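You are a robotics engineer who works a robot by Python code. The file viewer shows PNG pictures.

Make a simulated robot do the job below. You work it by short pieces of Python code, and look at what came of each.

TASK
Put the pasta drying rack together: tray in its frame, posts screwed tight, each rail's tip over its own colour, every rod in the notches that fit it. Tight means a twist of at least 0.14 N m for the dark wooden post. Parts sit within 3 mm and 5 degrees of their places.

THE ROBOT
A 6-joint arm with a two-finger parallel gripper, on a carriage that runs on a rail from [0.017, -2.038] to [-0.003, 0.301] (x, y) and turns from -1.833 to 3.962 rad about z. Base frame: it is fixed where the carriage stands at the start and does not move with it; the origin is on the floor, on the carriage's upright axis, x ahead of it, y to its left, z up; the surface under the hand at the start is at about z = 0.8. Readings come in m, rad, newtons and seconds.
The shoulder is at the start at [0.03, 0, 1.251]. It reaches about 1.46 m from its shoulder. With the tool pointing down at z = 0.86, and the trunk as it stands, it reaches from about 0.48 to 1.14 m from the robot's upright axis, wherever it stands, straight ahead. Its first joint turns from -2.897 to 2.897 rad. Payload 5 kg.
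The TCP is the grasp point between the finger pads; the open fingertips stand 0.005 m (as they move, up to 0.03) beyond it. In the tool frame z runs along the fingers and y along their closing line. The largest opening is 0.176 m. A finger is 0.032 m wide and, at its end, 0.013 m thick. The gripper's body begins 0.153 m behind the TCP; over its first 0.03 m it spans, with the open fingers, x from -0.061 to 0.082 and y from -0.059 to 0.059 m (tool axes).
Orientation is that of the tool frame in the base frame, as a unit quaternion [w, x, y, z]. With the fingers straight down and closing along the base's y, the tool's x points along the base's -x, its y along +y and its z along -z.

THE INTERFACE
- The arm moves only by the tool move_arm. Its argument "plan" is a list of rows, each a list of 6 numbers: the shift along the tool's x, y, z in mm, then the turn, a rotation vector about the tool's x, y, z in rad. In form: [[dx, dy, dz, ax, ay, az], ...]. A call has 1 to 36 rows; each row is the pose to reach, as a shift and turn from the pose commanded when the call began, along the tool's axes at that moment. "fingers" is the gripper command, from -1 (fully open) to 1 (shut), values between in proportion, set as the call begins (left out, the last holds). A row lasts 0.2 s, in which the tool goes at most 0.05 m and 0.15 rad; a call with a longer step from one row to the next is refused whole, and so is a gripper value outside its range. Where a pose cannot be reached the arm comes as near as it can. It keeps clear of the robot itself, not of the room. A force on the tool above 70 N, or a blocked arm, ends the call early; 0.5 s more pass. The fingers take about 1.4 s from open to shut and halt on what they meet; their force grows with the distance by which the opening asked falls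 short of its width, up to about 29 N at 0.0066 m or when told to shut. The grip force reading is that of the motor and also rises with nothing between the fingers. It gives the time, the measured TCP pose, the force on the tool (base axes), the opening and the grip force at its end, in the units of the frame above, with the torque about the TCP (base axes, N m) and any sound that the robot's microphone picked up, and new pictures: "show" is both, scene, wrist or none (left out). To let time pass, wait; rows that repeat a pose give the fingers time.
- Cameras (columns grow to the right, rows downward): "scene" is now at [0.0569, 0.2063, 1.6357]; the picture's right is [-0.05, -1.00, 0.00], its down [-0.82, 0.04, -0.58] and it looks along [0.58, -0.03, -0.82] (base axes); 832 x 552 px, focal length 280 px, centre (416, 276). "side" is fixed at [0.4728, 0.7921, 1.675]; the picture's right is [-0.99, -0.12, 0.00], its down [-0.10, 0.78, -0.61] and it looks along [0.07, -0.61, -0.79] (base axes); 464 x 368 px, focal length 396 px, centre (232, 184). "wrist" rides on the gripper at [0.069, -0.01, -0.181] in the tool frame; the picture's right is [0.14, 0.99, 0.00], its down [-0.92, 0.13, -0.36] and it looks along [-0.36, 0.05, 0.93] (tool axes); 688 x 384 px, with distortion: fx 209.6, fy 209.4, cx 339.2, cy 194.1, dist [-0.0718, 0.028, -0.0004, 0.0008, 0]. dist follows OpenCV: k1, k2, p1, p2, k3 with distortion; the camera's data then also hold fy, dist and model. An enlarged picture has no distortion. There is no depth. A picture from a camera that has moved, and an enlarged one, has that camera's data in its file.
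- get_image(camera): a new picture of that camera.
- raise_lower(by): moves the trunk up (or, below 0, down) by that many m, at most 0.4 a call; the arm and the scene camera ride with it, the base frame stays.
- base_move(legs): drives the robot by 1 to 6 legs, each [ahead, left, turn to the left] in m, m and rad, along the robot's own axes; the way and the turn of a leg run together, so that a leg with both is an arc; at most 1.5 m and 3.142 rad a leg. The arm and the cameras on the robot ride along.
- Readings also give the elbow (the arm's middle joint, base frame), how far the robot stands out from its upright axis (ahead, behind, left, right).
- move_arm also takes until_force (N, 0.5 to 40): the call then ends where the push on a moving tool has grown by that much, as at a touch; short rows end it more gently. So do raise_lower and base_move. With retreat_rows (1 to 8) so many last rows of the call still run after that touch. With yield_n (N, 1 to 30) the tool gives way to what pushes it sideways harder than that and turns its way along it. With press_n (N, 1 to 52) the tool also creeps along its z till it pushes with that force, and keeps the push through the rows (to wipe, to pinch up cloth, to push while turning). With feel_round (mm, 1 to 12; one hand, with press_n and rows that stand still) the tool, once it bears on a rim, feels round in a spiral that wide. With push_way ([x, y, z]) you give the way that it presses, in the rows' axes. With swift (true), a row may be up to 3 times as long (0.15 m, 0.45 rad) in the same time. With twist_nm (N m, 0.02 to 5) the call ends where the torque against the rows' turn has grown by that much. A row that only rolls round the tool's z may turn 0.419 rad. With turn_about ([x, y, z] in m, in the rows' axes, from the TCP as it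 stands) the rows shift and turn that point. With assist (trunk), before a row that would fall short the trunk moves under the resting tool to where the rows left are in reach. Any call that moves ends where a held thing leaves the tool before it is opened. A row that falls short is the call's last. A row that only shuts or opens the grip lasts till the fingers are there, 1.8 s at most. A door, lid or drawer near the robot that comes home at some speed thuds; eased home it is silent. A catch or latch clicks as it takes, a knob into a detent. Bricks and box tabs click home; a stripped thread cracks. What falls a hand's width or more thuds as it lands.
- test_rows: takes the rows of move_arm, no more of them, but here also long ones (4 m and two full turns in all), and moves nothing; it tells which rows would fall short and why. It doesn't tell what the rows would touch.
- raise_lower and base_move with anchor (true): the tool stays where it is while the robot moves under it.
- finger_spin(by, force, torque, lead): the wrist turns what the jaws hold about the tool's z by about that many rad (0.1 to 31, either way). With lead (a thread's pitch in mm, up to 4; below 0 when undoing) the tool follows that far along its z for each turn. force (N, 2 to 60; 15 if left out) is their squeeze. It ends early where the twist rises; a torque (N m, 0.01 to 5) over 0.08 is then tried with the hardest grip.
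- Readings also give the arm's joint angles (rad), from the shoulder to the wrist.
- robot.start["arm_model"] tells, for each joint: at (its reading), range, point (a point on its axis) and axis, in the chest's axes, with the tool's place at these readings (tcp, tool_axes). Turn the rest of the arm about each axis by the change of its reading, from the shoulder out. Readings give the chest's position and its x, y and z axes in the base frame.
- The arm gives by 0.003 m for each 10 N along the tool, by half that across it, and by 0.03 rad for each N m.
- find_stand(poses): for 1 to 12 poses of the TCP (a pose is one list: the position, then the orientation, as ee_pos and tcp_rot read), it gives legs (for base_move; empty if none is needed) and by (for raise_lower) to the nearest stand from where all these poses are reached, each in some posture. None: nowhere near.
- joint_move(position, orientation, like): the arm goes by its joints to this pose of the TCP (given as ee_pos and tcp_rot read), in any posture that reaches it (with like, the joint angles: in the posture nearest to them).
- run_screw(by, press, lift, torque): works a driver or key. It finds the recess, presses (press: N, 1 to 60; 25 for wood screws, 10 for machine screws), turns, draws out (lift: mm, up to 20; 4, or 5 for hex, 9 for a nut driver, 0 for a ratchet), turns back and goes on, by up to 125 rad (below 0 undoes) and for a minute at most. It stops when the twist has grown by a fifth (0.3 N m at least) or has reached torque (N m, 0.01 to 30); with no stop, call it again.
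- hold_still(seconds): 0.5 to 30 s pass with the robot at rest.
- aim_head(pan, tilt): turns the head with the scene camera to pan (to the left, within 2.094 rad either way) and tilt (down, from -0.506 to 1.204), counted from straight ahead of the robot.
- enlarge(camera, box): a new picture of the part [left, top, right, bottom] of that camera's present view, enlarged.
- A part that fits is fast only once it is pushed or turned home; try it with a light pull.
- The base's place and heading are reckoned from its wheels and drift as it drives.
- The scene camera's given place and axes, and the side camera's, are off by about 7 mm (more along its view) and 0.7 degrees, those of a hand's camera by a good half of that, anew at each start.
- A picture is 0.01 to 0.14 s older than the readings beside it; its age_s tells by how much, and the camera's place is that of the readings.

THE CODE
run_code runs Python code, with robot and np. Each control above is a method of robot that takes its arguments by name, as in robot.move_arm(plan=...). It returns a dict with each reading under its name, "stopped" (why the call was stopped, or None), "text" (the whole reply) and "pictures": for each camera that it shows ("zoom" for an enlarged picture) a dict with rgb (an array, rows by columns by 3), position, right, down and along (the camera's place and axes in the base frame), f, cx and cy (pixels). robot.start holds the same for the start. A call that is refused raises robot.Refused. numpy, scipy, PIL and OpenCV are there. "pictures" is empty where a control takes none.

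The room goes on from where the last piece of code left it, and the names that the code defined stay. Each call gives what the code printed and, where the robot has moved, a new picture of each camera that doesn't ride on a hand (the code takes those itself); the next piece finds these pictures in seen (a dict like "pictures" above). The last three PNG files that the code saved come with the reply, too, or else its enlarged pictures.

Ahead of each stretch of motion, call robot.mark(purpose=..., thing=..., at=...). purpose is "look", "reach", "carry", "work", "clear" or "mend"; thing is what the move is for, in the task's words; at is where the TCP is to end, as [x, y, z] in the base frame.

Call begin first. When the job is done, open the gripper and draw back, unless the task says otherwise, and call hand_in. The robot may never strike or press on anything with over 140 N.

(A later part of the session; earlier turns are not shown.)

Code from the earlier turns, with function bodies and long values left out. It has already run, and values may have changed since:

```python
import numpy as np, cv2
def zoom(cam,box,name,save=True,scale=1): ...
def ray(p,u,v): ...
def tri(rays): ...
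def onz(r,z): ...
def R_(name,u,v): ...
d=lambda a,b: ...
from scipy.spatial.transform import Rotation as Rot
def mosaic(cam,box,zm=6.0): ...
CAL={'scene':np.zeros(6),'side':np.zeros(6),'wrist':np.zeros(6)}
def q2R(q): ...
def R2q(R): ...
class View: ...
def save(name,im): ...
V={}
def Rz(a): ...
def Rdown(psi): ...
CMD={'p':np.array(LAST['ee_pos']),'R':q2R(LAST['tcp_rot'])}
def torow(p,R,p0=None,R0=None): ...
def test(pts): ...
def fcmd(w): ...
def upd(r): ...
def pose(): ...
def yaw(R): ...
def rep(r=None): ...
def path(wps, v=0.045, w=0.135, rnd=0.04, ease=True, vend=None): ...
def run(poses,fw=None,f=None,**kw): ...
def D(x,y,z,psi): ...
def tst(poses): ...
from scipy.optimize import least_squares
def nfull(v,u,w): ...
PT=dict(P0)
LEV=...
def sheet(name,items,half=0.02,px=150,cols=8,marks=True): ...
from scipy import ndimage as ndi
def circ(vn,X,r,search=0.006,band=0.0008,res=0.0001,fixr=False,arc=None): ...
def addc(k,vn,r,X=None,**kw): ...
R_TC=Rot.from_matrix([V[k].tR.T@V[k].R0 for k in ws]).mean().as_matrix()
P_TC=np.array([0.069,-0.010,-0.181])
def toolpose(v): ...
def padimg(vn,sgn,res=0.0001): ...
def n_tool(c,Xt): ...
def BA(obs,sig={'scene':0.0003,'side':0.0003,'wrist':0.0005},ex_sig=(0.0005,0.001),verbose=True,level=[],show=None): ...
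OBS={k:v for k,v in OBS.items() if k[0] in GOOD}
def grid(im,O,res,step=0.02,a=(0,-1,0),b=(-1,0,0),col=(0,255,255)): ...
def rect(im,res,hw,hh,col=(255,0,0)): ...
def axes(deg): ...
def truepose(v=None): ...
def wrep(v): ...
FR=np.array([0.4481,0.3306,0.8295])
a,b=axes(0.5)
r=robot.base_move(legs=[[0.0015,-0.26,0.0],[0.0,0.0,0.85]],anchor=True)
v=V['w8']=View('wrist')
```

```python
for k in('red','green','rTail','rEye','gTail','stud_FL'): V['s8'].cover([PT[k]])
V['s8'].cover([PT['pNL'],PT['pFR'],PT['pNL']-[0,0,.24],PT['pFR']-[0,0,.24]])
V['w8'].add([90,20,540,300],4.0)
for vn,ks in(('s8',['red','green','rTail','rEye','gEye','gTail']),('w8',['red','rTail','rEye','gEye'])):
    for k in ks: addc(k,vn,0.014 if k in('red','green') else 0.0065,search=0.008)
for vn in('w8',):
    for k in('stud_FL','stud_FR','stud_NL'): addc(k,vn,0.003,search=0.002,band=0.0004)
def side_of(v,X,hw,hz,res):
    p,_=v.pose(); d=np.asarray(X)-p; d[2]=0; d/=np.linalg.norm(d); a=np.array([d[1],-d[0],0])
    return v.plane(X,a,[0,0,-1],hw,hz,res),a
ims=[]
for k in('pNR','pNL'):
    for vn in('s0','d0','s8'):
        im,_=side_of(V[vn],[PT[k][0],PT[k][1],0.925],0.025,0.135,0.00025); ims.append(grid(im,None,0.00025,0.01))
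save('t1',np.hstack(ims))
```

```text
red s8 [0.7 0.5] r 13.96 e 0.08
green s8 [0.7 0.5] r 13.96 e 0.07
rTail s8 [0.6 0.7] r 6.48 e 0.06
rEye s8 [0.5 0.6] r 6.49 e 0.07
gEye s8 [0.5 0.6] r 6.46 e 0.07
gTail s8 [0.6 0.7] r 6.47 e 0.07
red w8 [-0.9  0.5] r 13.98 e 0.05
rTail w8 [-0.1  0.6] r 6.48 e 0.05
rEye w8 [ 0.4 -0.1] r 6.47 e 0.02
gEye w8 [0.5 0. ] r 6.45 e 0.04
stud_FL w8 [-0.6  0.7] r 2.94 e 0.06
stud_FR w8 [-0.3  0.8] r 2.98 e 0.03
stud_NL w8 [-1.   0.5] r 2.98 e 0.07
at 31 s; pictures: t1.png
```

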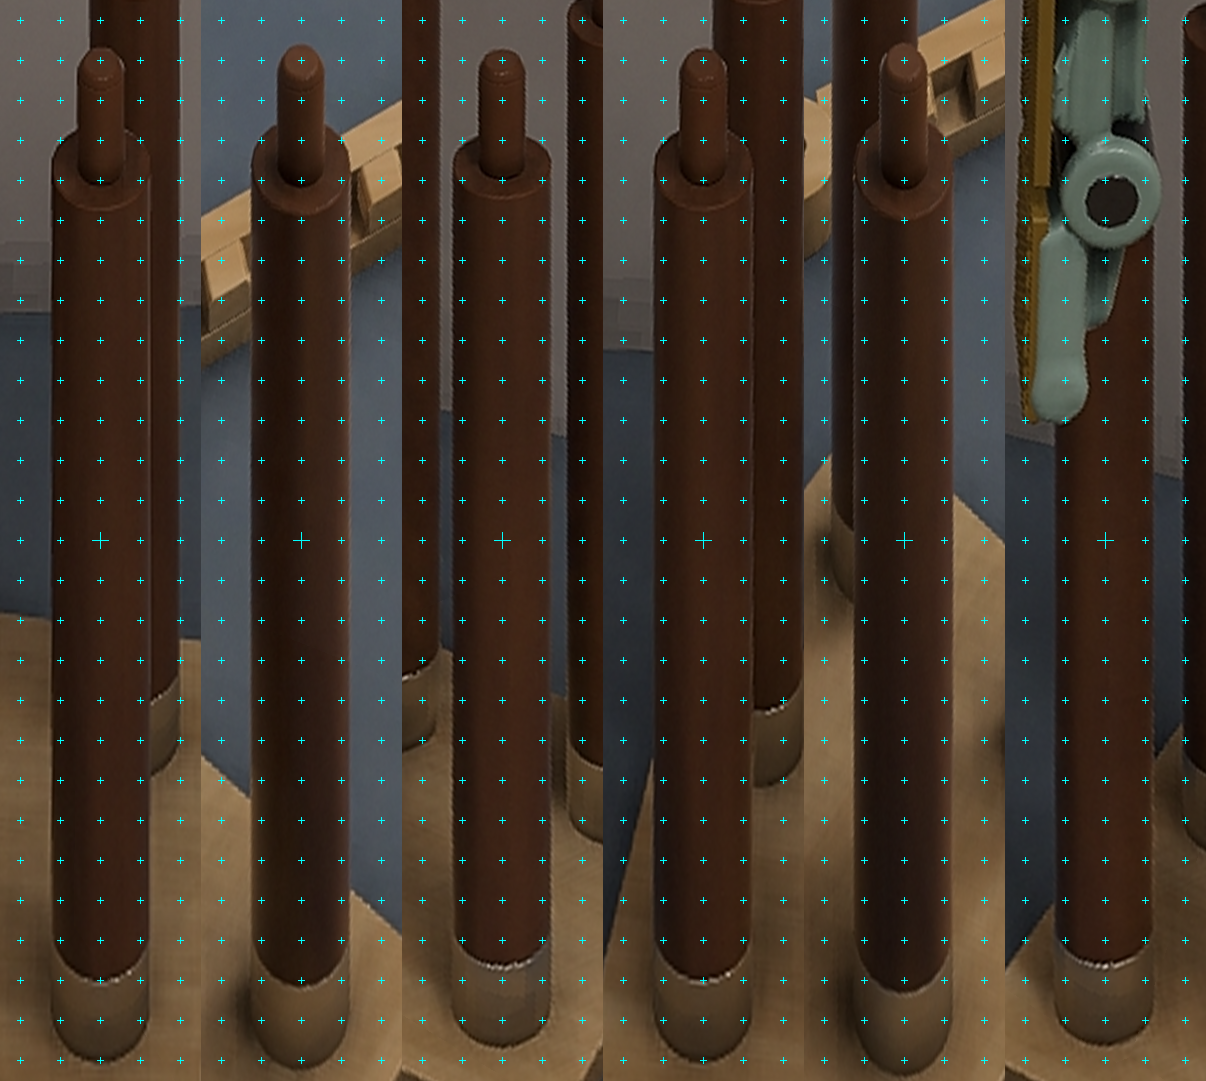

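```python
BA(OBS,level=LEV,show=['stud_FL','stud_FR','stud_NL','stud_NR','red','rTail','rEye','gEye','gTail'])
def unit(a): a=np.asarray(a,float); return a/np.linalg.norm(a)
def cyl_edges(v,A,B,r,ts,search,res=0.0001,avg=0.002,minc=2.0):
    o,_=v.pose(); ax=unit(B-A); out=[]
    for t in ts:
        C=A+(B-A)*t; d=C-o; dp=d-ax*(d@ax); L=np.linalg.norm(dp); e=dp/L; n=np.cross(ax,e); s=r/L; c=np.sqrt(1-s*s)
        for sg in(-1,1):
            nn=sg*n*c-e*s; T=C+r*nn
            im=v.plane(T,nn,ax,search+0.0006,avg,res).mean(0)
            if im.max()<1: continue
            sig=max(1.5,0.6*np.linalg.norm(d)/max([t_['f'] for t_ in v.tiles]+[v.full['f']])/res)
            g=np.linalg.norm(ndi.gaussian_filter1d(im,sig,axis=0,order=1),axis=1)*sig; g[:6]=0; g[-6:]=0; i=g.argmax()
            if g[i]<minc or i<=6 or i>=len(g)-7: continue
            off=(i+0.5*(g[i-1]-g[i+1])/(g[i-1]-2*g[i]+g[i+1])-(len(g)-1)/2)*res
            out.append((o,unit(T+nn*off-o),sg,g[i],t))
    return out
def cylfit(spec,A,B,r,search=0.003,fixr=True,prior=0.01,verbose=True,iters=(1,0.35)):
    # spec: {view:(t0,t1,n)}; moves A and B across the axis
    A=np.array(A,float);B=np.array(B,float)
    for f in iters:
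        E=[(vn,)+e for vn,(t0,t1,n) in spec.items() for e in cyl_edges(V[vn],A,B,r,np.linspace(t0,t1,n),max(search*f,0.0008))]
        ax=unit(B-A); u=unit(np.cross(ax,[0,0,1] if abs(ax[2])<0.9 else [1,0,0])); w=np.cross(ax,u)
        O=np.array([e[1] for e in E]);Dd=np.array([e[2] for e in E]);S=np.array([e[3] for e in E])
        def res(x):
            a=A+x[0]*u+x[1]*w;b=B+x[2]*u+x[3]*w; m=np.cross(unit(b-a),Dd); m/=np.linalg.norm(m,axis=1)[:,None]
            return np.r_[(((O-a)*m).sum(1)*S-(r if fixr else r+x[4]))/0.00012,x[:4]/prior,x[4]/0.01]
        s=least_squares(res,np.zeros(5),loss='soft_l1',x_scale=0.001); s=least_squares(res,s.x,loss='cauchy',x_scale=0.001); x=s.x
        A=A+x[0]*u+x[1]*w;B=B+x[2]*u+x[3]*w
        if not fixr: r=r+x[4]
    e=np.abs(s.fun[:-5])*0.12
    if verbose: print('  cyl',A.round(4),B.round(4),'r %.2f'%(r*1000),{vn:(int(sum((e<0.3)&m)),int(m.sum()),round(float(np.median(e[m])),2)) for vn in spec for m in[np.array([q[0]==vn for q in E])] if m.any()})
    return A,B,r
POST={}
for k in('pNR','pNL','pFR','pFL'):
    print(k,PT[k].round(4)); A,B,r_=cylfit({vn:(0.1,0.95,14) for vn in('s0','d0','s8','w2')},[*PT[k][:2],0.8085],[*PT[k][:2],1.0185],0.012,search=0.0015,fixr=False); POST[k]=(A,B)
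```

```text
{0.176: 0.005, 0.1401: 0.0183}
scene [-1.4  4.8 -8.8 -7.5  2.  -1.3] sd [0.8 1.  0.7 0.9 0.8 0.5]
side [-0.9 -2.4  3.5  0.1 -0.  -4.6] sd [1.4 1.1 0.9 0.9 1.3 0.9]
wrist [ 0.5 -2.5  0.2  0.  -0.9 -2.2] sd [0.2 0.3 0.6 0.8 0.8 0.7]
w0 [-0.4  0.3  0.3  1.6  0.7  0.8]
w1 [-0.   0.6 -0.7 -1.1 -0.7 -0. ]
w2 [ 0.5  0.1  0.2  0.1 -0.7 -0.6]
w3 [ 0.   0.   0.3 -0.1  0.3 -0.1]
w5 [-0.3  0.3  0.1  0.2  0.1  1.6]
w8 [ 0.2 -0.3 -0.4  0.3 -0.2 -1. ]
gEye [ 0.7405 -0.1783  0.8189] [0.4 0.3 0.8] {'s0': 0.1, 'd0': 0.0, 'w0': 0.0, 's8': 0.1, 'w8': 0.1}
gTail [0.9168 0.098  0.8189] [0.5 0.4 0.8] {'s0': 0.1, 'd0': 0.1, 'w1': 0.1, 's8': 0.1}
rEye [ 0.6771 -0.2011  0.8189] [0.3 0.3 0.8] {'s0': 0.1, 'd0': 0.1, 'w0': 0.1, 's8': 0.1, 'w8': 0.1}
rTail [0.6746 0.1267 0.8189] [0.3 0.3 0.7] {'s0': 0.1, 'd0': 0.1, 'w0': 0.0, 'w1': 0.2, 'w2': 0.1, 's8': 0.1, 'w8': 0.1}
red [0.3121 0.4522 0.824 ] [0.4 0.4 0.7] {'s0': 0.0, 'd0': 0.0, 'w1': 0.1, 'w2': 0.0, 'w5': 0.0, 's8': 0.2, 'w8': 0.1}
stud_FL [0.6286 0.3909 0.8357] [0.3 0.4 0.7] {'s0': 0.0, 'd0': 0.1, 'w0': 0.1, 'w2': 0.1, 'w3': 0.0, 'w5': 0.0, 'w8': 0.1}
stud_FR [0.6295 0.2742 0.8357] [0.3 0.3 0.7] {'s0': 0.0, 'd0': 0.0, 'w0': 0.1, 'w2': 0.0, 'w3': 0.0, 'w5': 0.1, 'w8': 0.1}
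stud_NL [0.3158 0.4889 0.8358] [0.4 0.4 0.7] {'s0': 0.1, 'd0': 0.1, 'w1': 0.2, 'w2': 0.1, 'w5': 0.0, 'w8': 0.1}
stud_NR [0.3182 0.1716 0.8357] [0.2 0.3 0.7] {'s0': 0.1, 'd0': 0.0, 'w0': 0.0, 'w1': 0.0, 'w5': 0.0}
pNR [0.7738 0.1835 1.0443]
  cyl [0.7743 0.1834 0.8085] [0.774  0.1833 1.0185] r 12.27 {'s0': (26, 28, 0.1), 'd0': (25, 28, 0.14), 's8': (22, 28, 0.05), 'w2': (23, 28, 0.09)}
pNL [0.7853 0.2483 1.0443]
  cyl [0.7856 0.2486 0.8085] [0.7859 0.2481 1.0185] r 12.28 {'s0': (23, 28, 0.14), 'd0': (25, 28, 0.13), 's8': (17, 24, 0.19), 'w2': (26, 28, 0.08)}
pFR [0.8387 0.1722 1.0443]
  cyl [0.8394 0.1721 0.8085] [0.839  0.1719 1.0185] r 12.22 {'s0': (16, 17, 0.12), 'd0': (17, 21, 0.08), 's8': (24, 28, 0.04), 'w2': (16, 18, 0.04)}
pFL [0.8503 0.237  1.0442]
  cyl [0.8508 0.2372 0.8085] [0.8504 0.2369 1.0185] r 12.22 {'s0': (15, 15, 0.05), 'd0': (26, 28, 0.08), 's8': (27, 28, 0.05), 'w2': (8, 18, 0.44)}
at 31 s; pictures: none, as the robot has not moved
```

```python
def sync():
    v=View('wrist'); p,R=toolpose(v); p2,R2=pose(); return (p+p2)/2,Rot.from_matrix([R,R2]).mean().as_matrix()
CMD['p']=np.array([0.6025,0.2688,1.10]); CMD['R']=Rdown(np.radians(25.1))
RP=0.0122
def post_in_tool(v,zbot,t=(0.05,0.6),x0=(0,0),verbose=True,search=0.003):
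    # axis of a post in the tool frame, from one wrist view; zbot = tool z of the post's foot
    V['tmp']=v; p,R=toolpose(v); e=v.extra; v.extra=np.zeros(6)
    A,B,_=cylfit({'tmp':(t[0],t[1],24)},p+R@[x0[0],x0[1],zbot],p+R@[x0[0],x0[1],zbot-0.21],RP,search=search,verbose=verbose); v.extra=e
    a,b=R.T@(A-p),R.T@(B-p)
    if verbose: print('  post in tool: foot',(a*1000).round(1),'shoulder',(b*1000).round(1))
    return a,b
robot.mark(purpose='reach',thing='post',at=[0.774,0.1834,0.965])
ps=path([D(0.7741,0.1834,1.10,35),D(0.7741,0.1834,1.035,35)],rnd=0.02); print(len(ps),tst(ps))
r=run(ps,fw=0.046)
v=V['w9']=View('wrist').add([290,90,400,240],6.0); wrep(v)
a,b=post_in_tool(v,1.035-0.8085,t=(0.1,0.85))
p,R=toolpose(v)
im,_=side_of(v,[0.7741,0.1834,0.93],0.04,0.15,0.0003); save('t1',grid(im,None,0.0003,0.01))
save('w',cv2.resize(v.full['rgb'],None,fx=2,fy=2,interpolation=cv2.INTER_CUBIC))
```

```text
8 every row is in reach
t 33.0 p [0.7736 0.1812 1.0346] yaw 34.80 zax [-0.0019 -0.0006] | err mm [-0.5 -2.2 -0.4] rot [-0.0006  0.0019 -0.0034] | F [0.8, 0.4, 0.6] T [0.0, -0.04, 0.03] w 0.0464 0.1 stop None
   > joints allow a turn about the tool's z of: [2.967, -2.793]
cam-based tcp [0.7732 0.1833 1.0359] yaw 34.75 zax [-0.0029  0.0005] err [-0.9 -0.1  0.9] [ 0.0005  0.0029 -0.0043]
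  cyl [0.7727 0.1838 0.8094] [0.7728 0.1837 1.0194] r 12.20 {'tmp': (37, 47, 0.04)}
  post in tool: foot [-3.000e-01  2.000e-01  2.265e+02] shoulder [ 0.   0.5 16.5]
at 33 s; pictures: scene, side, t1.png, w.png
```

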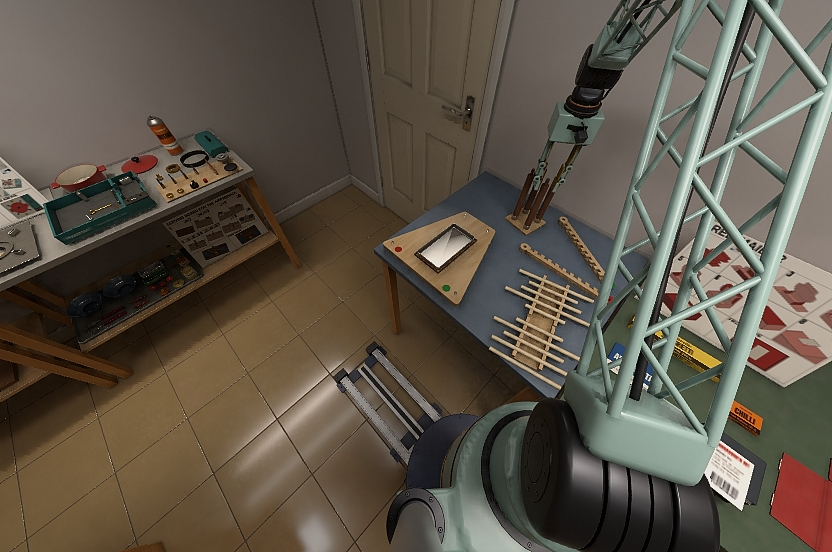

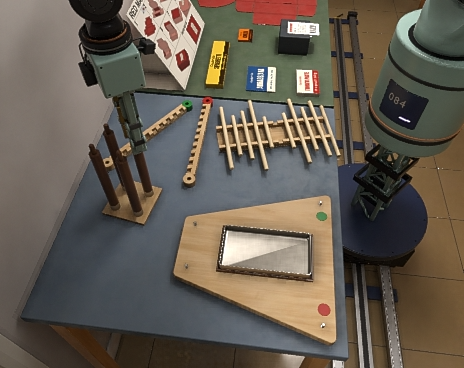

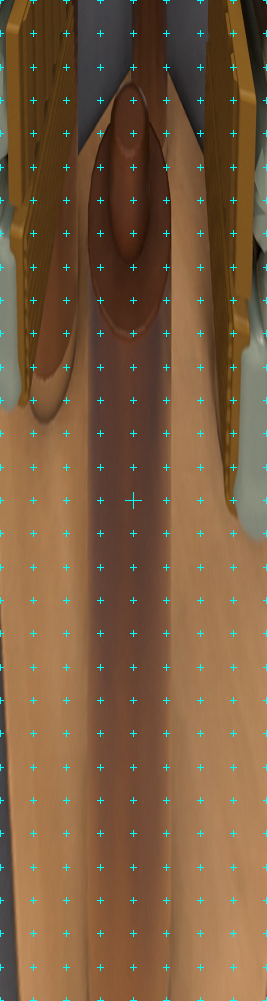

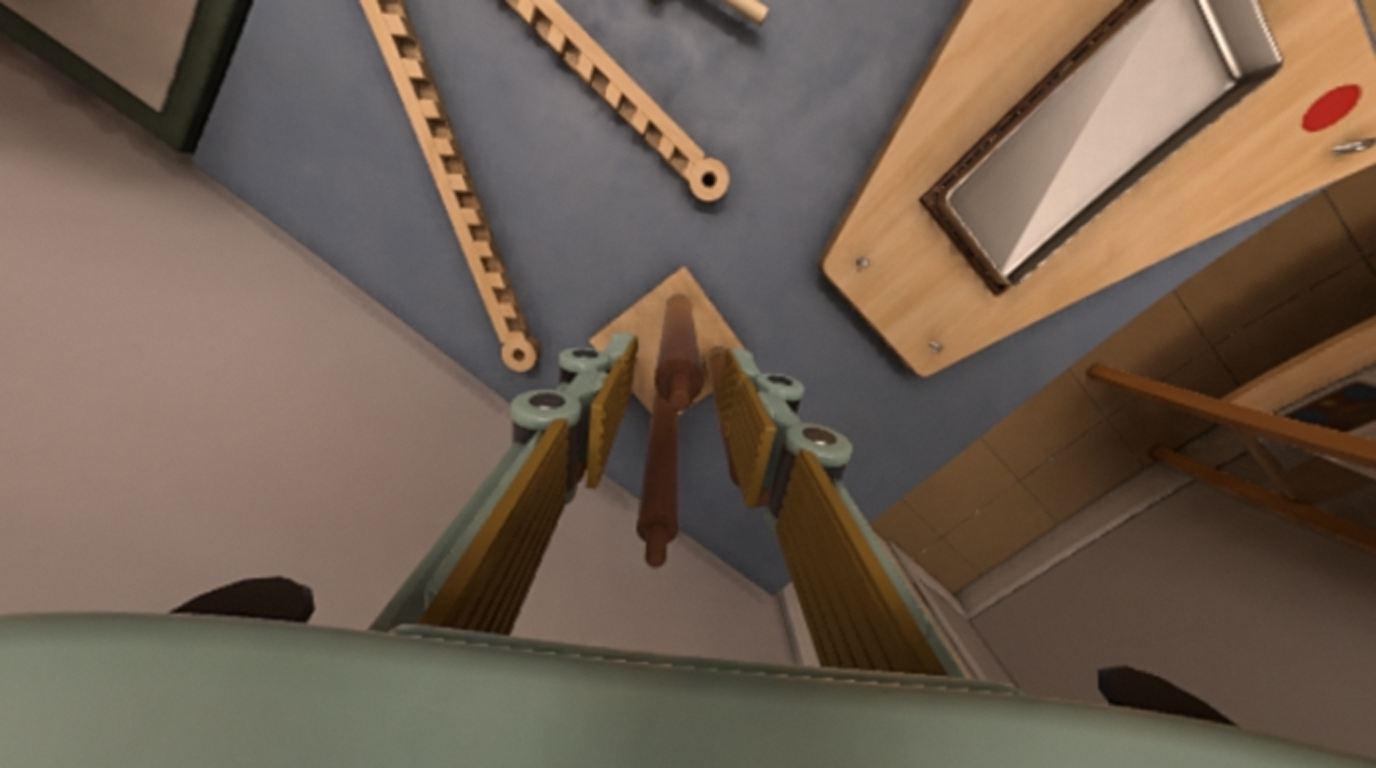

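```python
np.set_printoptions(suppress=True,linewidth=200)
p=CMD['p']+CMD['R']@[0,0.0004,0]
r=run(path([D(p[0],p[1],0.965,35)],v=0.035))
r=run([(CMD['p'],CMD['R'])],f=1.0)
v=V['w10']=View('wrist').add([290,100,400,260],6.0); wrep(v)
a,b=post_in_tool(v,0.965-0.8085,t=(0.1,0.55))
save('w',cv2.resize(v.full['rgb'],None,fx=2,fy=2,interpolation=cv2.INTER_CUBIC))
```

```text
t 34.2 p [0.7722 0.1831 0.9634] yaw 34.80 zax [-0.0019 -0.0006] | err mm [-1.7 -0.6 -1.6] rot [-0.0006  0.0019 -0.0034] | F [-0.1, 0.6, 0.2] T [0.04, -0.06, -0.02] w 0.0464 0.1 stop None
   > joints allow a turn about the tool's z of: [2.967, -2.793]
t 34.9 p [0.7722 0.1831 0.9633] yaw 34.80 zax [0. 0.] | err mm [-1.7 -0.6 -1.7] rot [ 0.      0.     -0.0034] | F [0.0, -0.4, -0.8] T [-0.03, -0.02, -0.03] w 0.0246 28.5 stop None
   > mean force: [-0.31, -0.22, 0.07]
   > joints allow a turn about the tool's z of: [2.967, -2.793]
cam-based tcp [0.7734 0.1824 0.9651] yaw 34.72 zax [-0.0019  0.002 ] err [-0.5 -1.3  0.1] [ 0.002   0.0019 -0.0048]
  cyl [0.7728 0.1823 0.8086] [0.7741 0.1829 1.0186] r 12.20 {'tmp': (35, 47, 0.1)}
  post in tool: foot [  0.5  -0.2 156.5] shoulder [ -0.9   0.2 -53.5]
at 35 s; pictures: scene, side, w.png
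```

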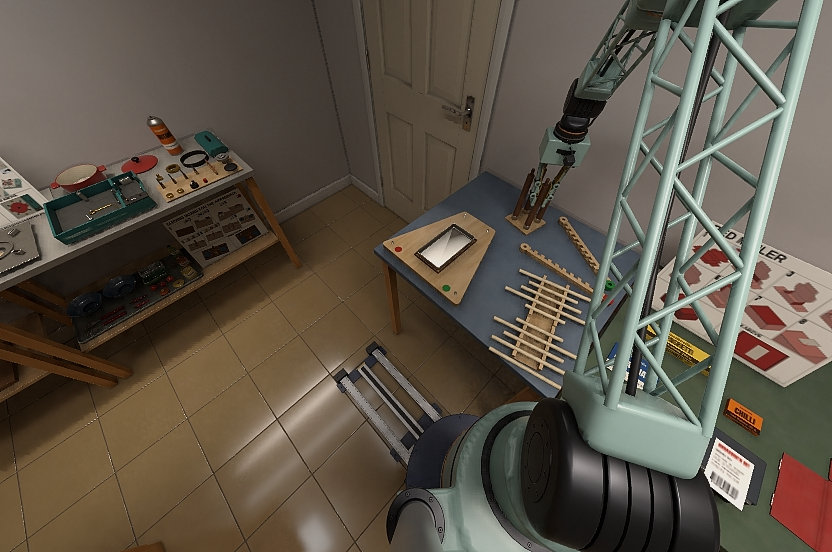

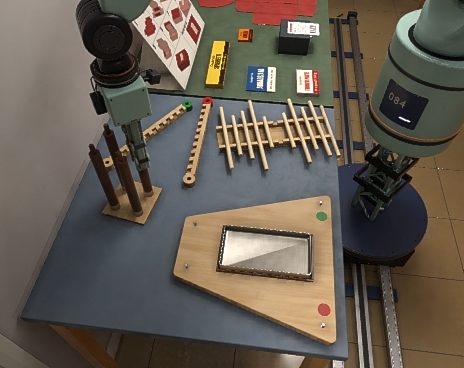

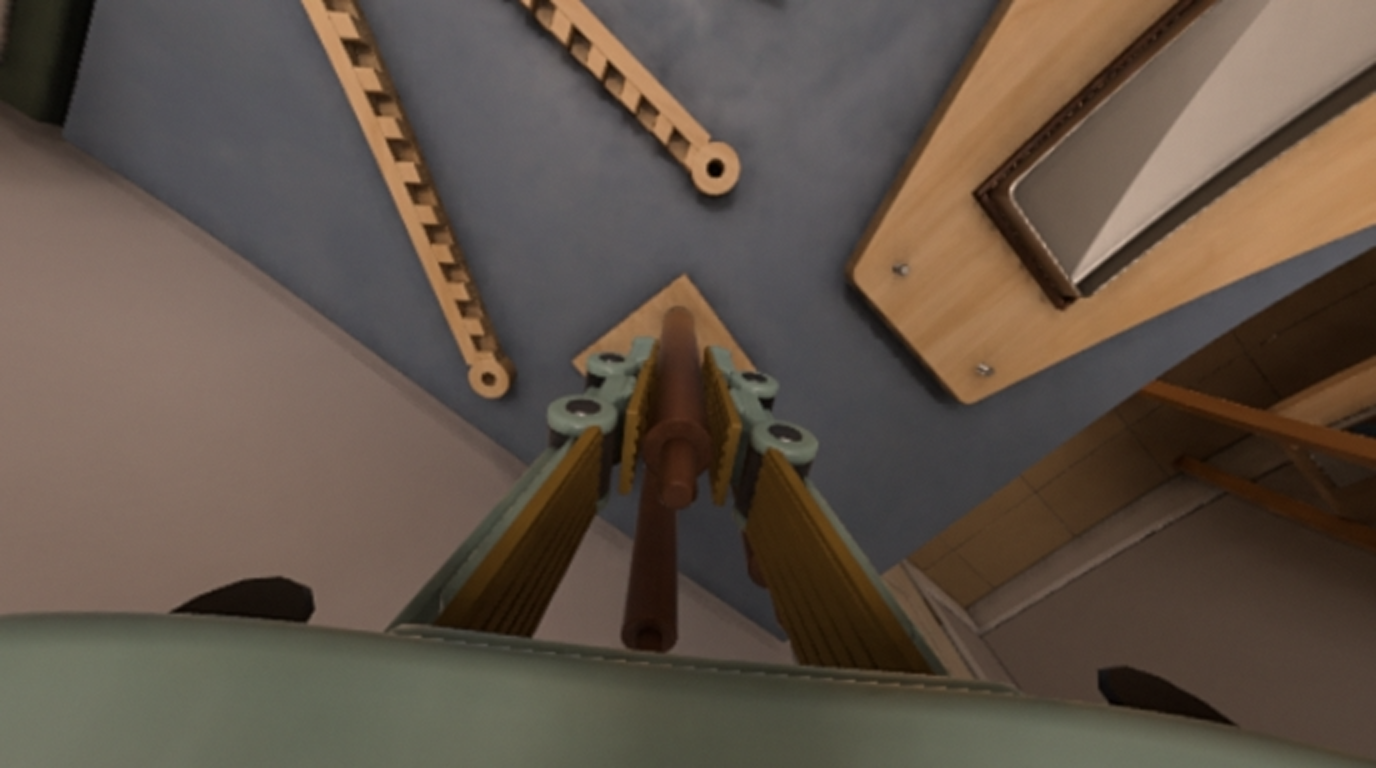

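```python
robot.mark(purpose='carry',thing='post',at=[0.3182,0.1716,0.99])
p=CMD['p'].copy()
r=run(path([D(p[0],p[1],1.015,35)],v=0.02))
V['d11']=View('side').cover([[0.774,0.183,0.81],[0.774,0.183,0.90]])
im,_=side_of(V['d11'],[0.7741,0.1834,0.85],0.06,0.07,0.0002); save('t1',grid(im,None,0.0002,0.01))
```

```text
t 36.3 p [0.7727 0.183  1.0141] yaw 34.80 zax [-0.0006  0.0019] | err mm [-1.2 -0.7 -0.9] rot [ 0.0019  0.0006 -0.0034] | F [-0.3, -0.4, -1.6] T [-0.01, 0.01, 0.01] w 0.0246 27.7 stop None
   > joints allow a turn about the tool's z of: [2.967, -2.793]
at 36 s; pictures: scene, side, t1.png
```

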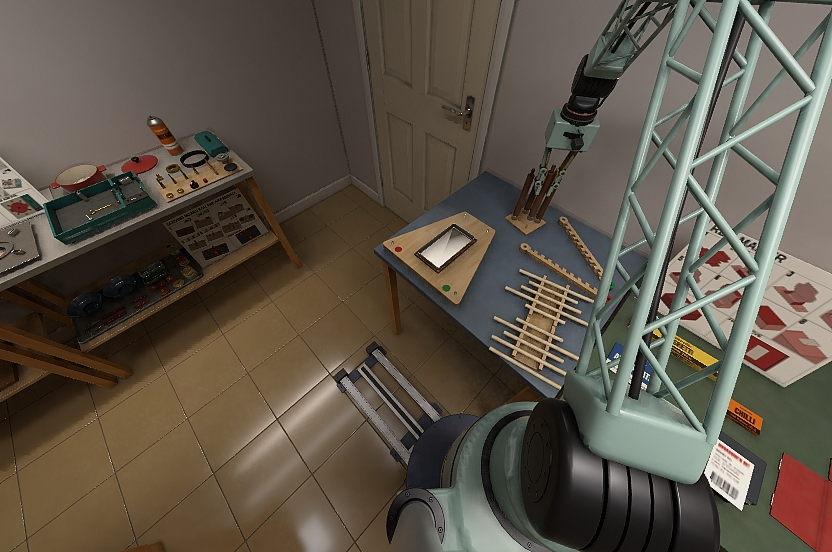

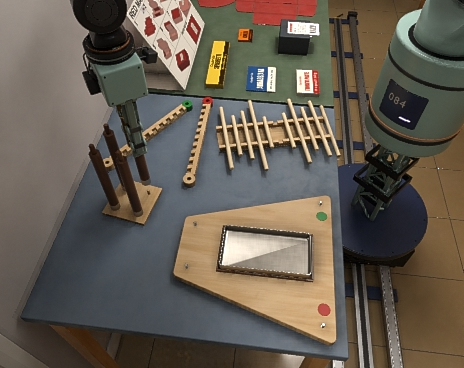

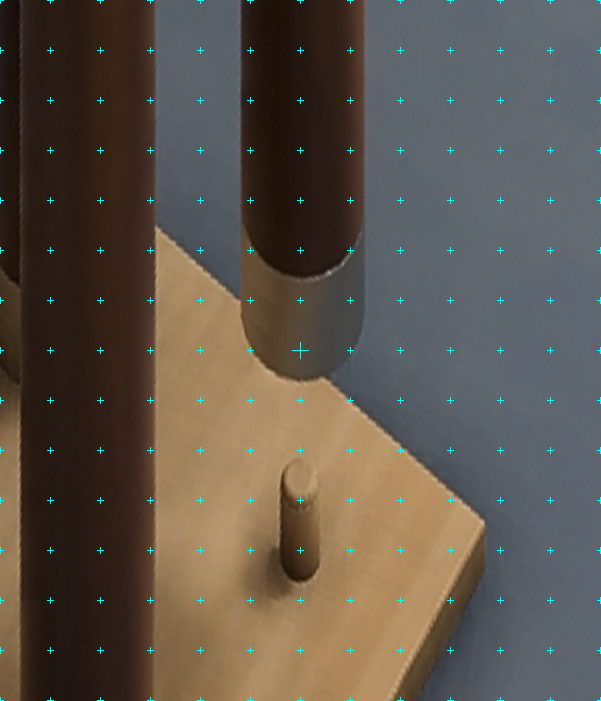

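```python
S=PT['stud_NR']
ps=path([D(0.71,0.181,1.02,42),D(S[0],S[1],1.018,205),D(S[0],S[1],0.998,205)],w=0.148,rnd=0.015); print(len(ps),tst(ps))
r=run(ps)
def look_post(tag,S,zf,views=('s','d','w'),save_img=True):
    spec={}
    top=[S[0],S[1],zf+0.13]; bot=[S[0],S[1],S[2]-0.02]
    if 's' in views: V['s'+tag]=View('scene').cover([top,bot],m=8); spec['s'+tag]=(0.09,0.55,16)
    if 'd' in views: V['d'+tag]=View('side').cover([top,bot],m=8); spec['d'+tag]=(0.09,0.55,16)
    A,B,_=cylfit(spec,[S[0],S[1],zf],[S[0],S[1],zf+0.21],RP,search=0.004)
    print('foot off stud mm',((A-S)[:2]*1000).round(2),'tilt',((B-A)[:2]/0.21).round(4))
    if save_img:
        ims=[grid(side_of(V[k],[S[0],S[1],S[2]+0.06],0.035,0.09,0.0002)[0],None,0.0002,0.01) for k in spec]; save('t1',np.hstack(ims))
    return A,B
A,B=look_post('12',S,0.8415)
v=V['w12']=View('wrist').add([290,100,400,260],6.0); wrep(v)
a,b=post_in_tool(v,0.1565,t=(0.1,0.55))
save('w',cv2.resize(v.full['rgb'],None,fx=2,fy=2,interpolation=cv2.INTER_CUBIC))
```

```text
24 every row is in reach
t 41.6 p [0.3167 0.1712 0.9987] yaw -155.04 zax [-0.0052  0.005 ] | err mm [-1.5 -0.4  0.7] rot [ 0.005   0.0052 -0.0007] | F [-0.3, 0.4, -0.4] T [0.0, -0.02, -0.01] w 0.0246 28.2 stop None
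   > joints allow a turn about the tool's z of: [5.585, -0.349]
  cyl [0.3168 0.171  0.8415] [0.318  0.1714 1.0515] r 12.20 {'s12': (26, 32, 0.17), 'd12': (30, 31, 0.12)}
foot off stud mm [-1.32 -0.6 ] tilt [0.0055 0.002 ]
cam-based tcp [0.3178 0.17   0.9999] yaw -155.11 zax [-0.0026  0.0037] err [-0.4 -1.5  1.9] [ 0.0037  0.0026 -0.0018]
  cyl [0.3179 0.171  0.8434] [0.3176 0.1697 1.0534] r 12.20 {'tmp': (47, 48, 0.02)}
  post in tool: foot [  0.7  -0.1 156.5] shoulder [ -0.4   0.  -53.5]
at 42 s; pictures: scene, side, t1.png, w.png
```

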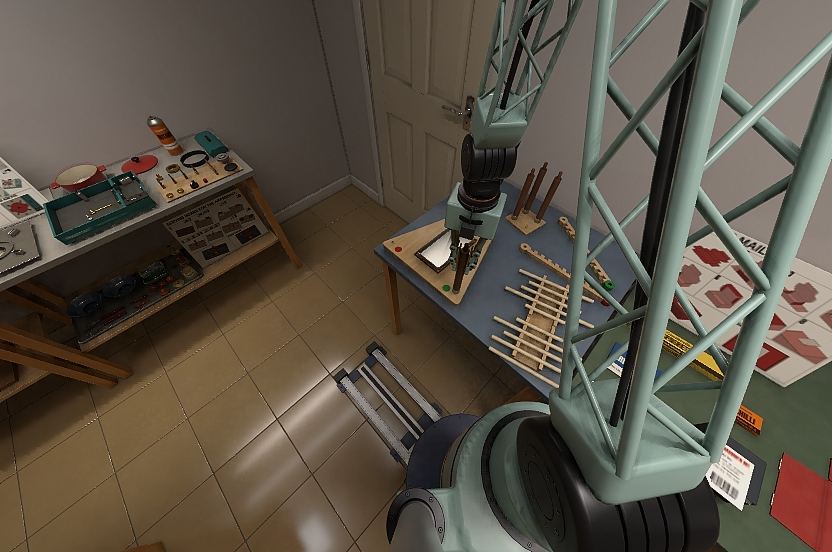

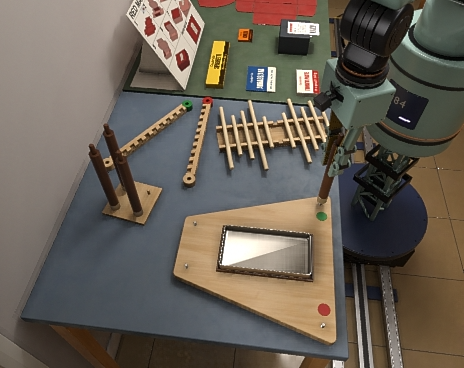

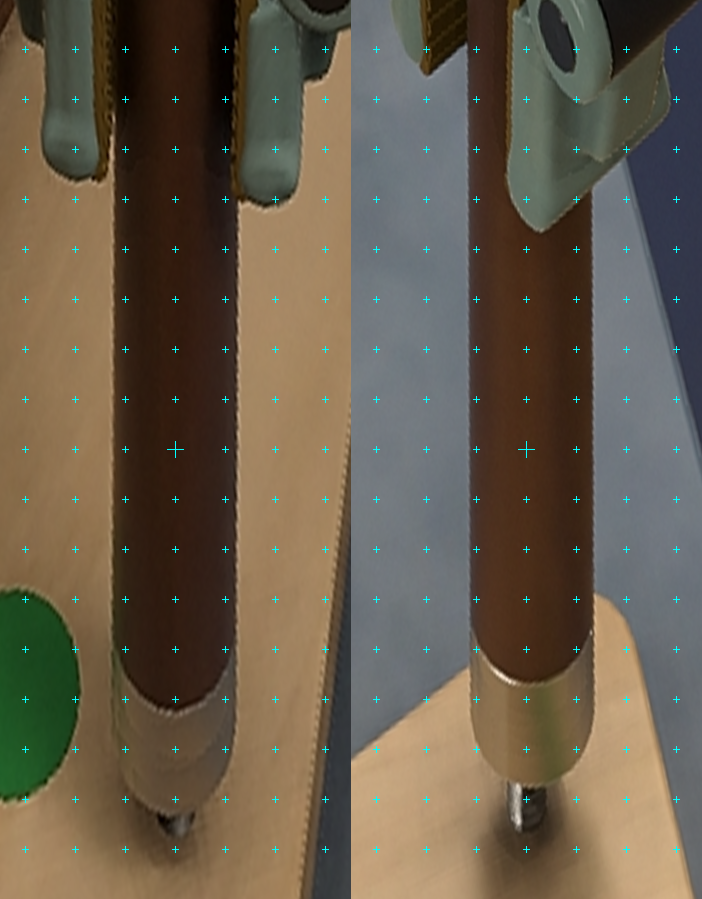

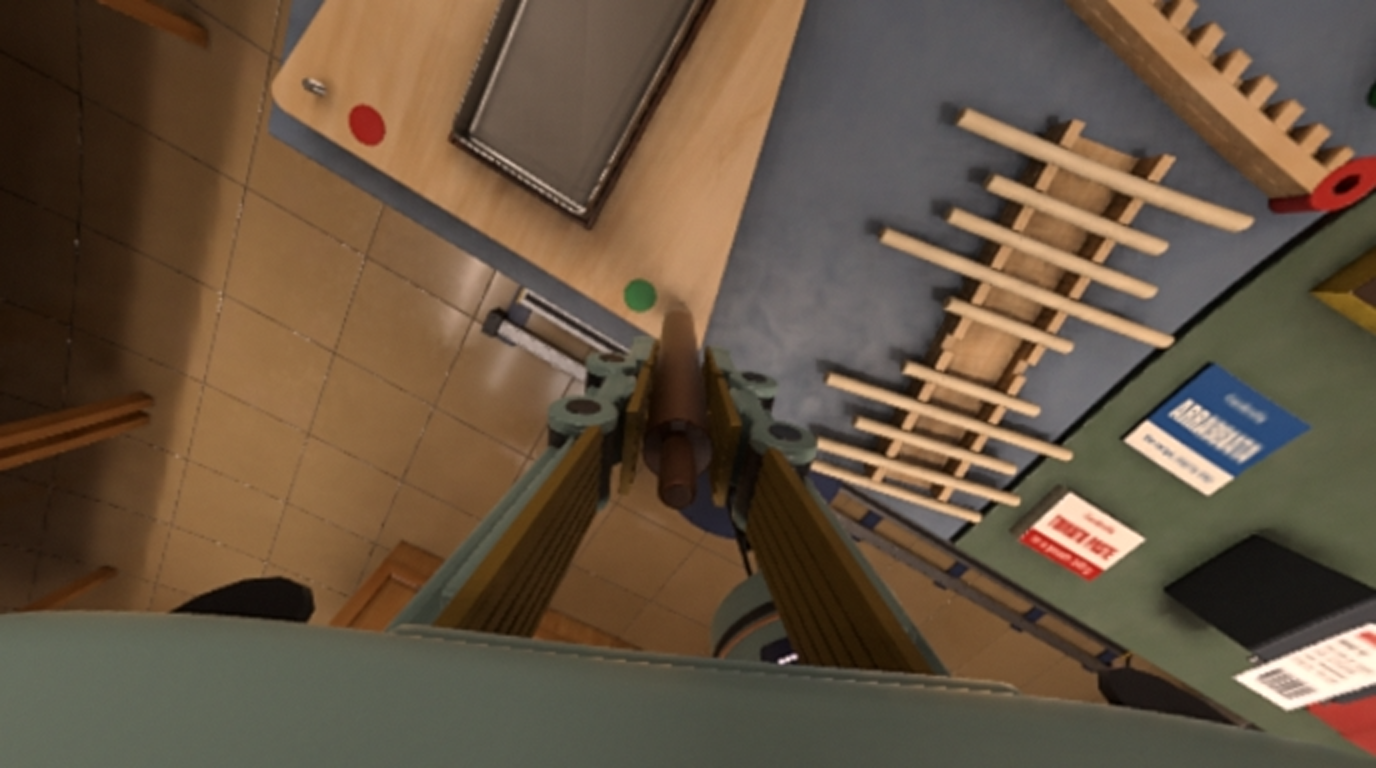

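```python
v=V['w12']
for k in('red','green','rEye'): v.cover([PT[k]],5.0)
v.add([395,45,640,275],5.0)
for k in('red','green'): addc(k,'w12',0.014,search=0.004)
addc('stud_NL','w12',0.003,search=0.002,band=0.0004); addc('rEye','w12',0.0065,search=0.004)
addc('green','s12',0.014,search=0.002)
V['d12'].cover([PT['green']]); addc('green','d12',0.014,search=0.002)
OBS.pop(('green','s12')); OBS.pop(('green','d12'))
BA(OBS,level=LEV,show=['stud_FL','stud_FR','stud_NL','stud_NR','red','green'])
S=PT['stud_NR']
for spec in({'s12':(0.09,0.55,16),'d12':(0.09,0.55,16)},{'s12':(0.09,0.55,16),'d12':(0.09,0.55,16),'w12':(0.1,0.55,16)},{'w12':(0.1,0.55,16)}):
    A,B,_=cylfit(spec,[S[0],S[1],0.8415],[S[0],S[1],1.0515],RP,search=0.003)
    print('foot off stud mm',((A-S)[:2]*1000).round(2),'tilt',((B-A)[:2]/0.21).round(4))
def truetool(v):
    p,R=v.pose(); c=CAL['wrist']; Rtc=R_TC@Rot.from_rotvec(c[3:]).as_matrix(); ptc=P_TC+R_TC@c[:3]; Rt=R@Rtc.T; return p-Rt@ptc,Rt
p,R=truetool(v); print(p.round(4),yaw(R),R[:2,2].round(4))
```

```text
red w12 [-0.2 -1.5] r 13.98 e 0.04
green w12 [-0.  -1.1] r 13.94 e 0.04
stud_NL w12 [-0.2 -1.5] r 2.98 e 0.05
rEye w12 [ 0.1 -0.9] r 6.47 e 0.03
green s12 [ 0.1 -0.1] r 13.98 e 0.05
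green d12 [0. 0.] r 14.01 e 0.04
{0.176: 0.005, 0.1401: 0.0184}
scene [-1.3  4.8 -8.7 -7.5  1.9 -1.3] sd [0.8 1.  0.7 0.9 0.8 0.5]
side [-0.8 -2.5  3.6  0.1 -0.  -4.7] sd [1.4 1.  0.9 0.9 1.2 0.9]
wrist [ 0.5 -2.5  0.2  0.1 -1.  -2.2] sd [0.2 0.3 0.6 0.7 0.6 0.6]
w0 [-0.4  0.3  0.3  1.6  0.6  0.9]
w1 [ 0.   0.6 -0.8 -1.  -0.7  0.1]
w12 [ 0.1  0.5  0.2  0.8 -0.1 -0.5]
w2 [ 0.4  0.1  0.2  0.1 -0.6 -0.6]
w3 [-0.1 -0.   0.3 -0.1  0.3 -0. ]
w5 [-0.3  0.2  0.1  0.2  0.   1.7]
w8 [ 0.2 -0.4 -0.5  0.3 -0.2 -1. ]
green [0.3139 0.208  0.824 ] [0.2 0.2 0.7] {'s0': 0.1, 'd0': 0.0, 'w1': 0.1, 'w0': 0.0, 'w5': 0.0, 's8': 0.2, 'w12': 0.1}
red [0.312 0.452 0.824] [0.3 0.4 0.7] {'s0': 0.0, 'd0': 0.0, 'w1': 0.1, 'w2': 0.0, 'w5': 0.0, 's8': 0.2, 'w8': 0.1, 'w12': 0.1}
stud_FL [0.6285 0.3907 0.8357] [0.3 0.3 0.7] {'s0': 0.0, 'd0': 0.1, 'w0': 0.0, 'w2': 0.1, 'w3': 0.0, 'w5': 0.0, 'w8': 0.1}
stud_FR [0.6294 0.2741 0.8357] [0.3 0.3 0.7] {'s0': 0.1, 'd0': 0.0, 'w0': 0.1, 'w2': 0.0, 'w3': 0.0, 'w5': 0.1, 'w8': 0.1}
stud_NL [0.3157 0.4888 0.8358] [0.4 0.4 0.7] {'s0': 0.1, 'd0': 0.1, 'w1': 0.2, 'w2': 0.1, 'w5': 0.0, 'w8': 0.1, 'w12': 0.0}
stud_NR [0.3181 0.1714 0.8357] [0.2 0.2 0.7] {'s0': 0.1, 'd0': 0.0, 'w0': 0.0, 'w1': 0.0, 'w5': 0.0}
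  cyl [0.3166 0.1707 0.8415] [0.3182 0.1713 1.0515] r 12.20 {'s12': (29, 30, 0.13), 'd12': (30, 30, 0.14)}
foot off stud mm [-1.58 -0.72] tilt [0.008  0.0028]
  cyl [0.317  0.1714 0.8415] [0.3177 0.1702 1.0515] r 12.20 {'s12': (26, 29, 0.17), 'd12': (28, 30, 0.05), 'w12': (30, 32, 0.11)}
foot off stud mm [-1.11 -0.  ] tilt [ 0.0032 -0.0059]
  cyl [0.3181 0.172  0.8415] [0.3176 0.1702 1.0515] r 12.20 {'w12': (32, 32, 0.02)}
foot off stud mm [-0.06  0.55] tilt [-0.0022 -0.0083]
[0.3178 0.1708 1.0001] -155.13235349776917 [-0.0025  0.0045]
at 42 s; pictures: 306_zoom.png, 307_zoom.png, 308_zoom.png
```

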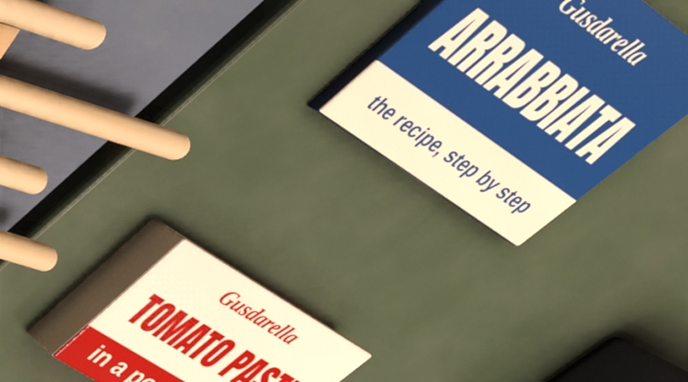

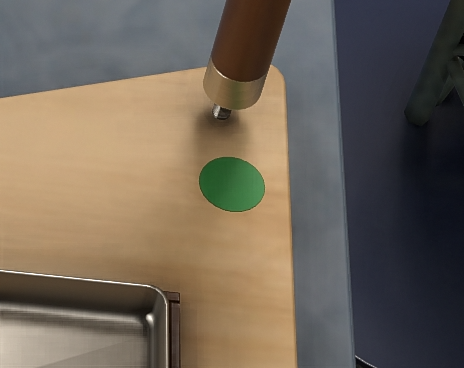

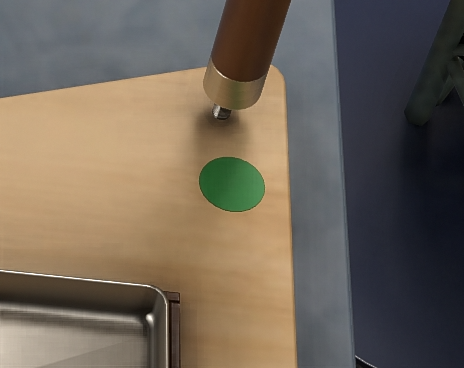

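```python
def cylfit(spec,A,B,r,search=0.003,rsig=0.0003,prior=0.01,verbose=True,iters=(1,0.35)):
    A=np.array(A,float);B=np.array(B,float); vs=list(spec)
    for f in iters:
        E=[(vn,)+e for vn,(t0,t1,n) in spec.items() for e in cyl_edges(V[vn],A,B,r,np.linspace(t0,t1,n),max(search*f,0.0008))]
        ax=unit(B-A); u=unit(np.cross(ax,[0,0,1] if abs(ax[2])<0.9 else [1,0,0])); w=np.cross(ax,u)
        O=np.array([e[1] for e in E]);Dd=np.array([e[2] for e in E]);S=np.array([e[3] for e in E]); I=np.array([vs.index(e[0]) for e in E]); Tt=np.array([e[5] for e in E])-0.4; nv=len(vs)
        def res(x):
            a=A+x[0]*u+x[1]*w;b=B+x[2]*u+x[3]*w; m=np.cross(unit(b-a),Dd); m/=np.linalg.norm(m,axis=1)[:,None]
            return np.r_[(((O-a)*m).sum(1)*S-(r+x[4+I]+x[4+nv+I]*Tt))/0.00012,x[:4]/prior,x[4:]/rsig]
        s=least_squares(res,np.zeros(4+2*nv),loss='soft_l1',x_scale=0.001); s=least_squares(res,s.x,loss='cauchy',x_scale=0.001); x=s.x
        A=A+x[0]*u+x[1]*w;B=B+x[2]*u+x[3]*w
    e=np.abs(s.fun[:len(E)])*0.12
    if verbose: print('  cyl',A.round(4),B.round(4),{vn:(int(sum((e<0.3)&m)),int(m.sum()),round(float(np.median(e[m])),2),round((r+float(x[4+i]))*1000,2)) for i,vn in enumerate(vs) for m in[I==i] if m.any()})
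    return A,B,r
A,B,_=cylfit({'s12':(0.09,0.55,16),'d12':(0.09,0.55,16),'w12':(0.1,0.55,16)},[S[0],S[1],0.8415],[S[0],S[1],1.0515],RP)
print('foot off stud mm',((A-S)[:2]*1000).round(2),'tilt',((B-A)[:2]/0.21).round(4))
def tiltfix(zax): # rotation that takes the measured tool z (x,y parts) back to straight down
    return Rot.from_rotvec([-zax[1],zax[0],0]).as_matrix()
Rc=tiltfix([-0.004,0.0035])@CMD['R']; print((Rc[:,2]).round(4))
p=CMD['p']+[0.0006,0.0008,0]
robot.mark(purpose='carry',thing='post',at=[p[0],p[1],0.988])
ps=[(np.array([p[0],p[1],z]),Rc) for z in(0.997,0.9945,0.992,0.9895,0.987,0.9845,0.982,0.9795)]
r=run(ps,until_force=4); CMD['R']=Rc; CMD['p'][:2]=p[:2]
v=V['w13']=View('wrist'); wrep(v)
A,B=look_post('13',S,0.833)
```

```text
cyl [0.3168 0.1711 0.8415] [0.3176 0.1703 1.0515] {'s12': (30, 30, 0.02, 12.35), 'd12': (30, 30, 0.01, 12.35), 'w12': (31, 32, 0.02, 12.35)}
foot off stud mm [-1.3  -0.32] tilt [ 0.0035 -0.0039]
[ 0.004  -0.0035 -1.    ]
t 43.7 p [0.3178 0.1708 0.9829] yaw -155.04 zax [ 0.0048 -0.003 ] | err mm [0. 0. 0.] rot [0. 0. 0.] | F [-1.4, 0.5, -2.7] T [0.1, 0.06, 0.0] w 0.0246 28.5 stop stopped in row 8: the force on the tool changed by as much as was asked; the commanded pose now lies on the row's line, as far along as the tool got
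   > joints allow a turn about the tool's z of: [5.585, -0.349]
   > stopped in row 8: the force on the tool changed by as much as was asked; the commanded pose now lies on the row's line, as far along as the tool got
cam-based tcp [0.3174 0.1691 0.9846] yaw -155.09 zax [ 0.0025 -0.0035] err [-1.4 -3.2  1.7] [ 0.      0.0015 -0.0016]
  cyl [0.318  0.1713 0.833 ] [0.318  0.1713 1.043 ] {'s13': (28, 30, 0.02, 12.34), 'd13': (31, 32, 0.01, 12.36)}
foot off stud mm [-0.16 -0.18] tilt [-0.  0.]
at 44 s; pictures: scene, side, t1.png
```

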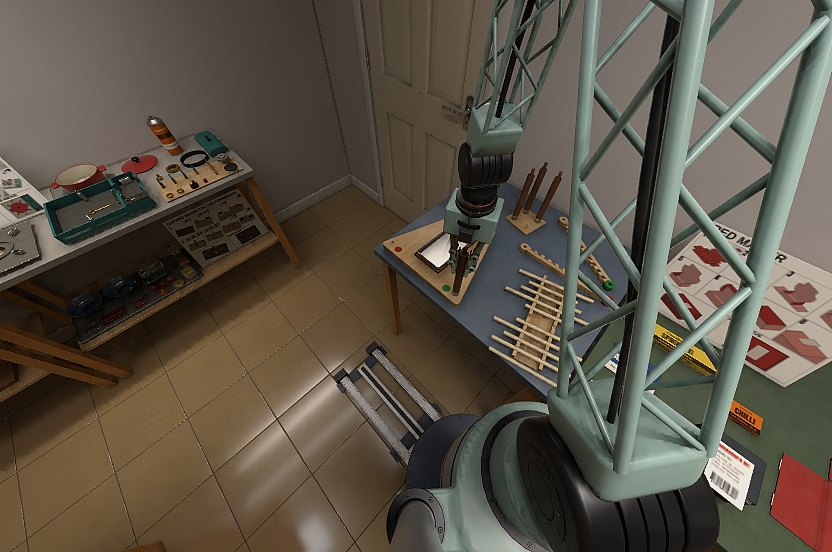

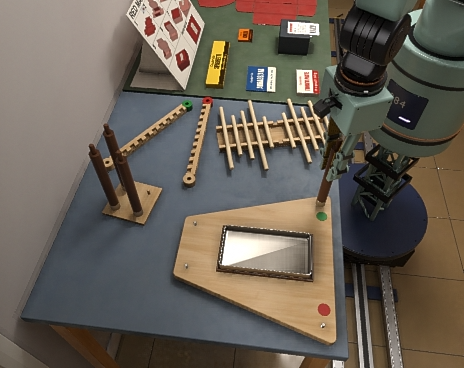

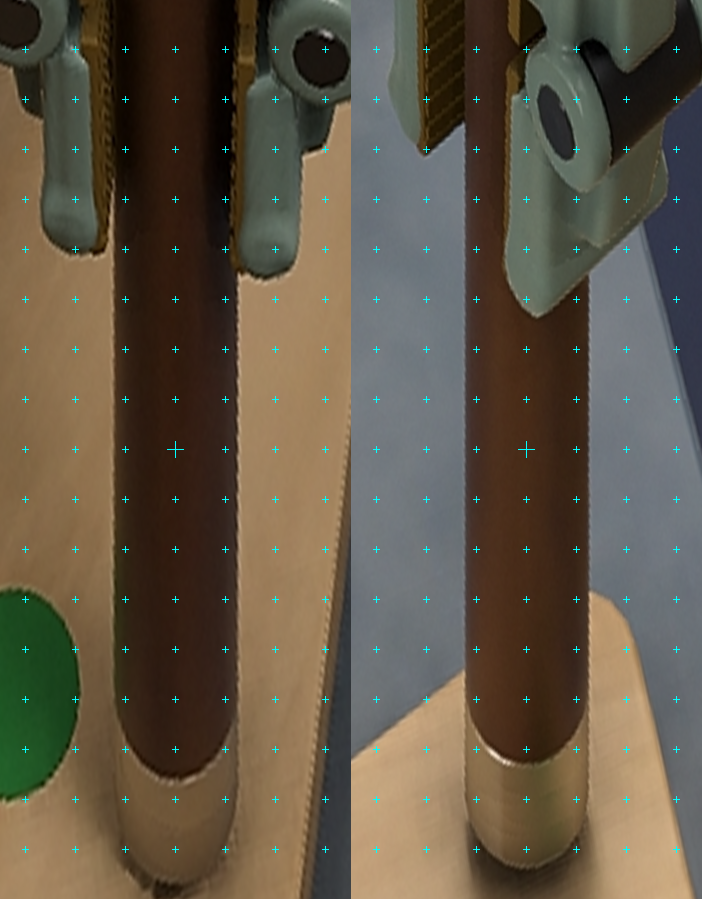

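```python
robot.mark(purpose='work',thing='post',at=[S[0],S[1],0.980])
r=robot.finger_spin(by=28,force=15,torque=0.2,lead=1.25); upd(r); print(r['text'])
v=V['w14']=View('wrist'); wrep(v)
A,B=look_post('14',S,0.824)
```

```text
time: 102.8
ee_pos: [0.3148, 0.1734, 0.9798]
tcp_rot: [-0.005, 0.796, 0.605, -0.004]
force: [0.0, 0.6, 0.9]
mean force: [-0.06, -0.08, -0.26]
ft_torque: [0.04, -0.01, 0.02]
gripper_width: 0.038
gripper_force: 0.0
joint angles: [-0.096, 0.578, 0.0, 2.416, 0.065, 0.155, 2.723]
elbow: [0.2519, 0.0823, 1.7675]
trunk travel left (down, up): [-0.218, 0.132]
robot x, y, heading: [0.0073, -0.2634, 0.853]
stands out: [0.68, 1.585, 0.63, 1.44]
chest position: [0.0021, -0.2618, 1.2516]
chest axes: [[0.6613, 0.7501, 0.0], [-0.7501, 0.6613, 0.0], [0.0, 0.0, 1.0]]
head pan, tilt: [-0.049, 0.956]
fingers rolled: 21.118
strokes: 7
cam-based tcp [0.3146 0.1735 0.9802] yaw -105.60 zax [-0.0127  0.002 ] err [-4.2  1.1 -2.7] [0.0089 0.0162 0.8622]
  cyl [0.3156 0.173  0.824 ] [0.3157 0.173  1.034 ] {'s14': (27, 30, 0.01, 12.38), 'd14': (32, 32, 0.01, 12.32)}
foot off stud mm [-2.49  1.59] tilt [ 0.0004 -0.    ]
at 103 s; pictures: scene, side, t1.png
```

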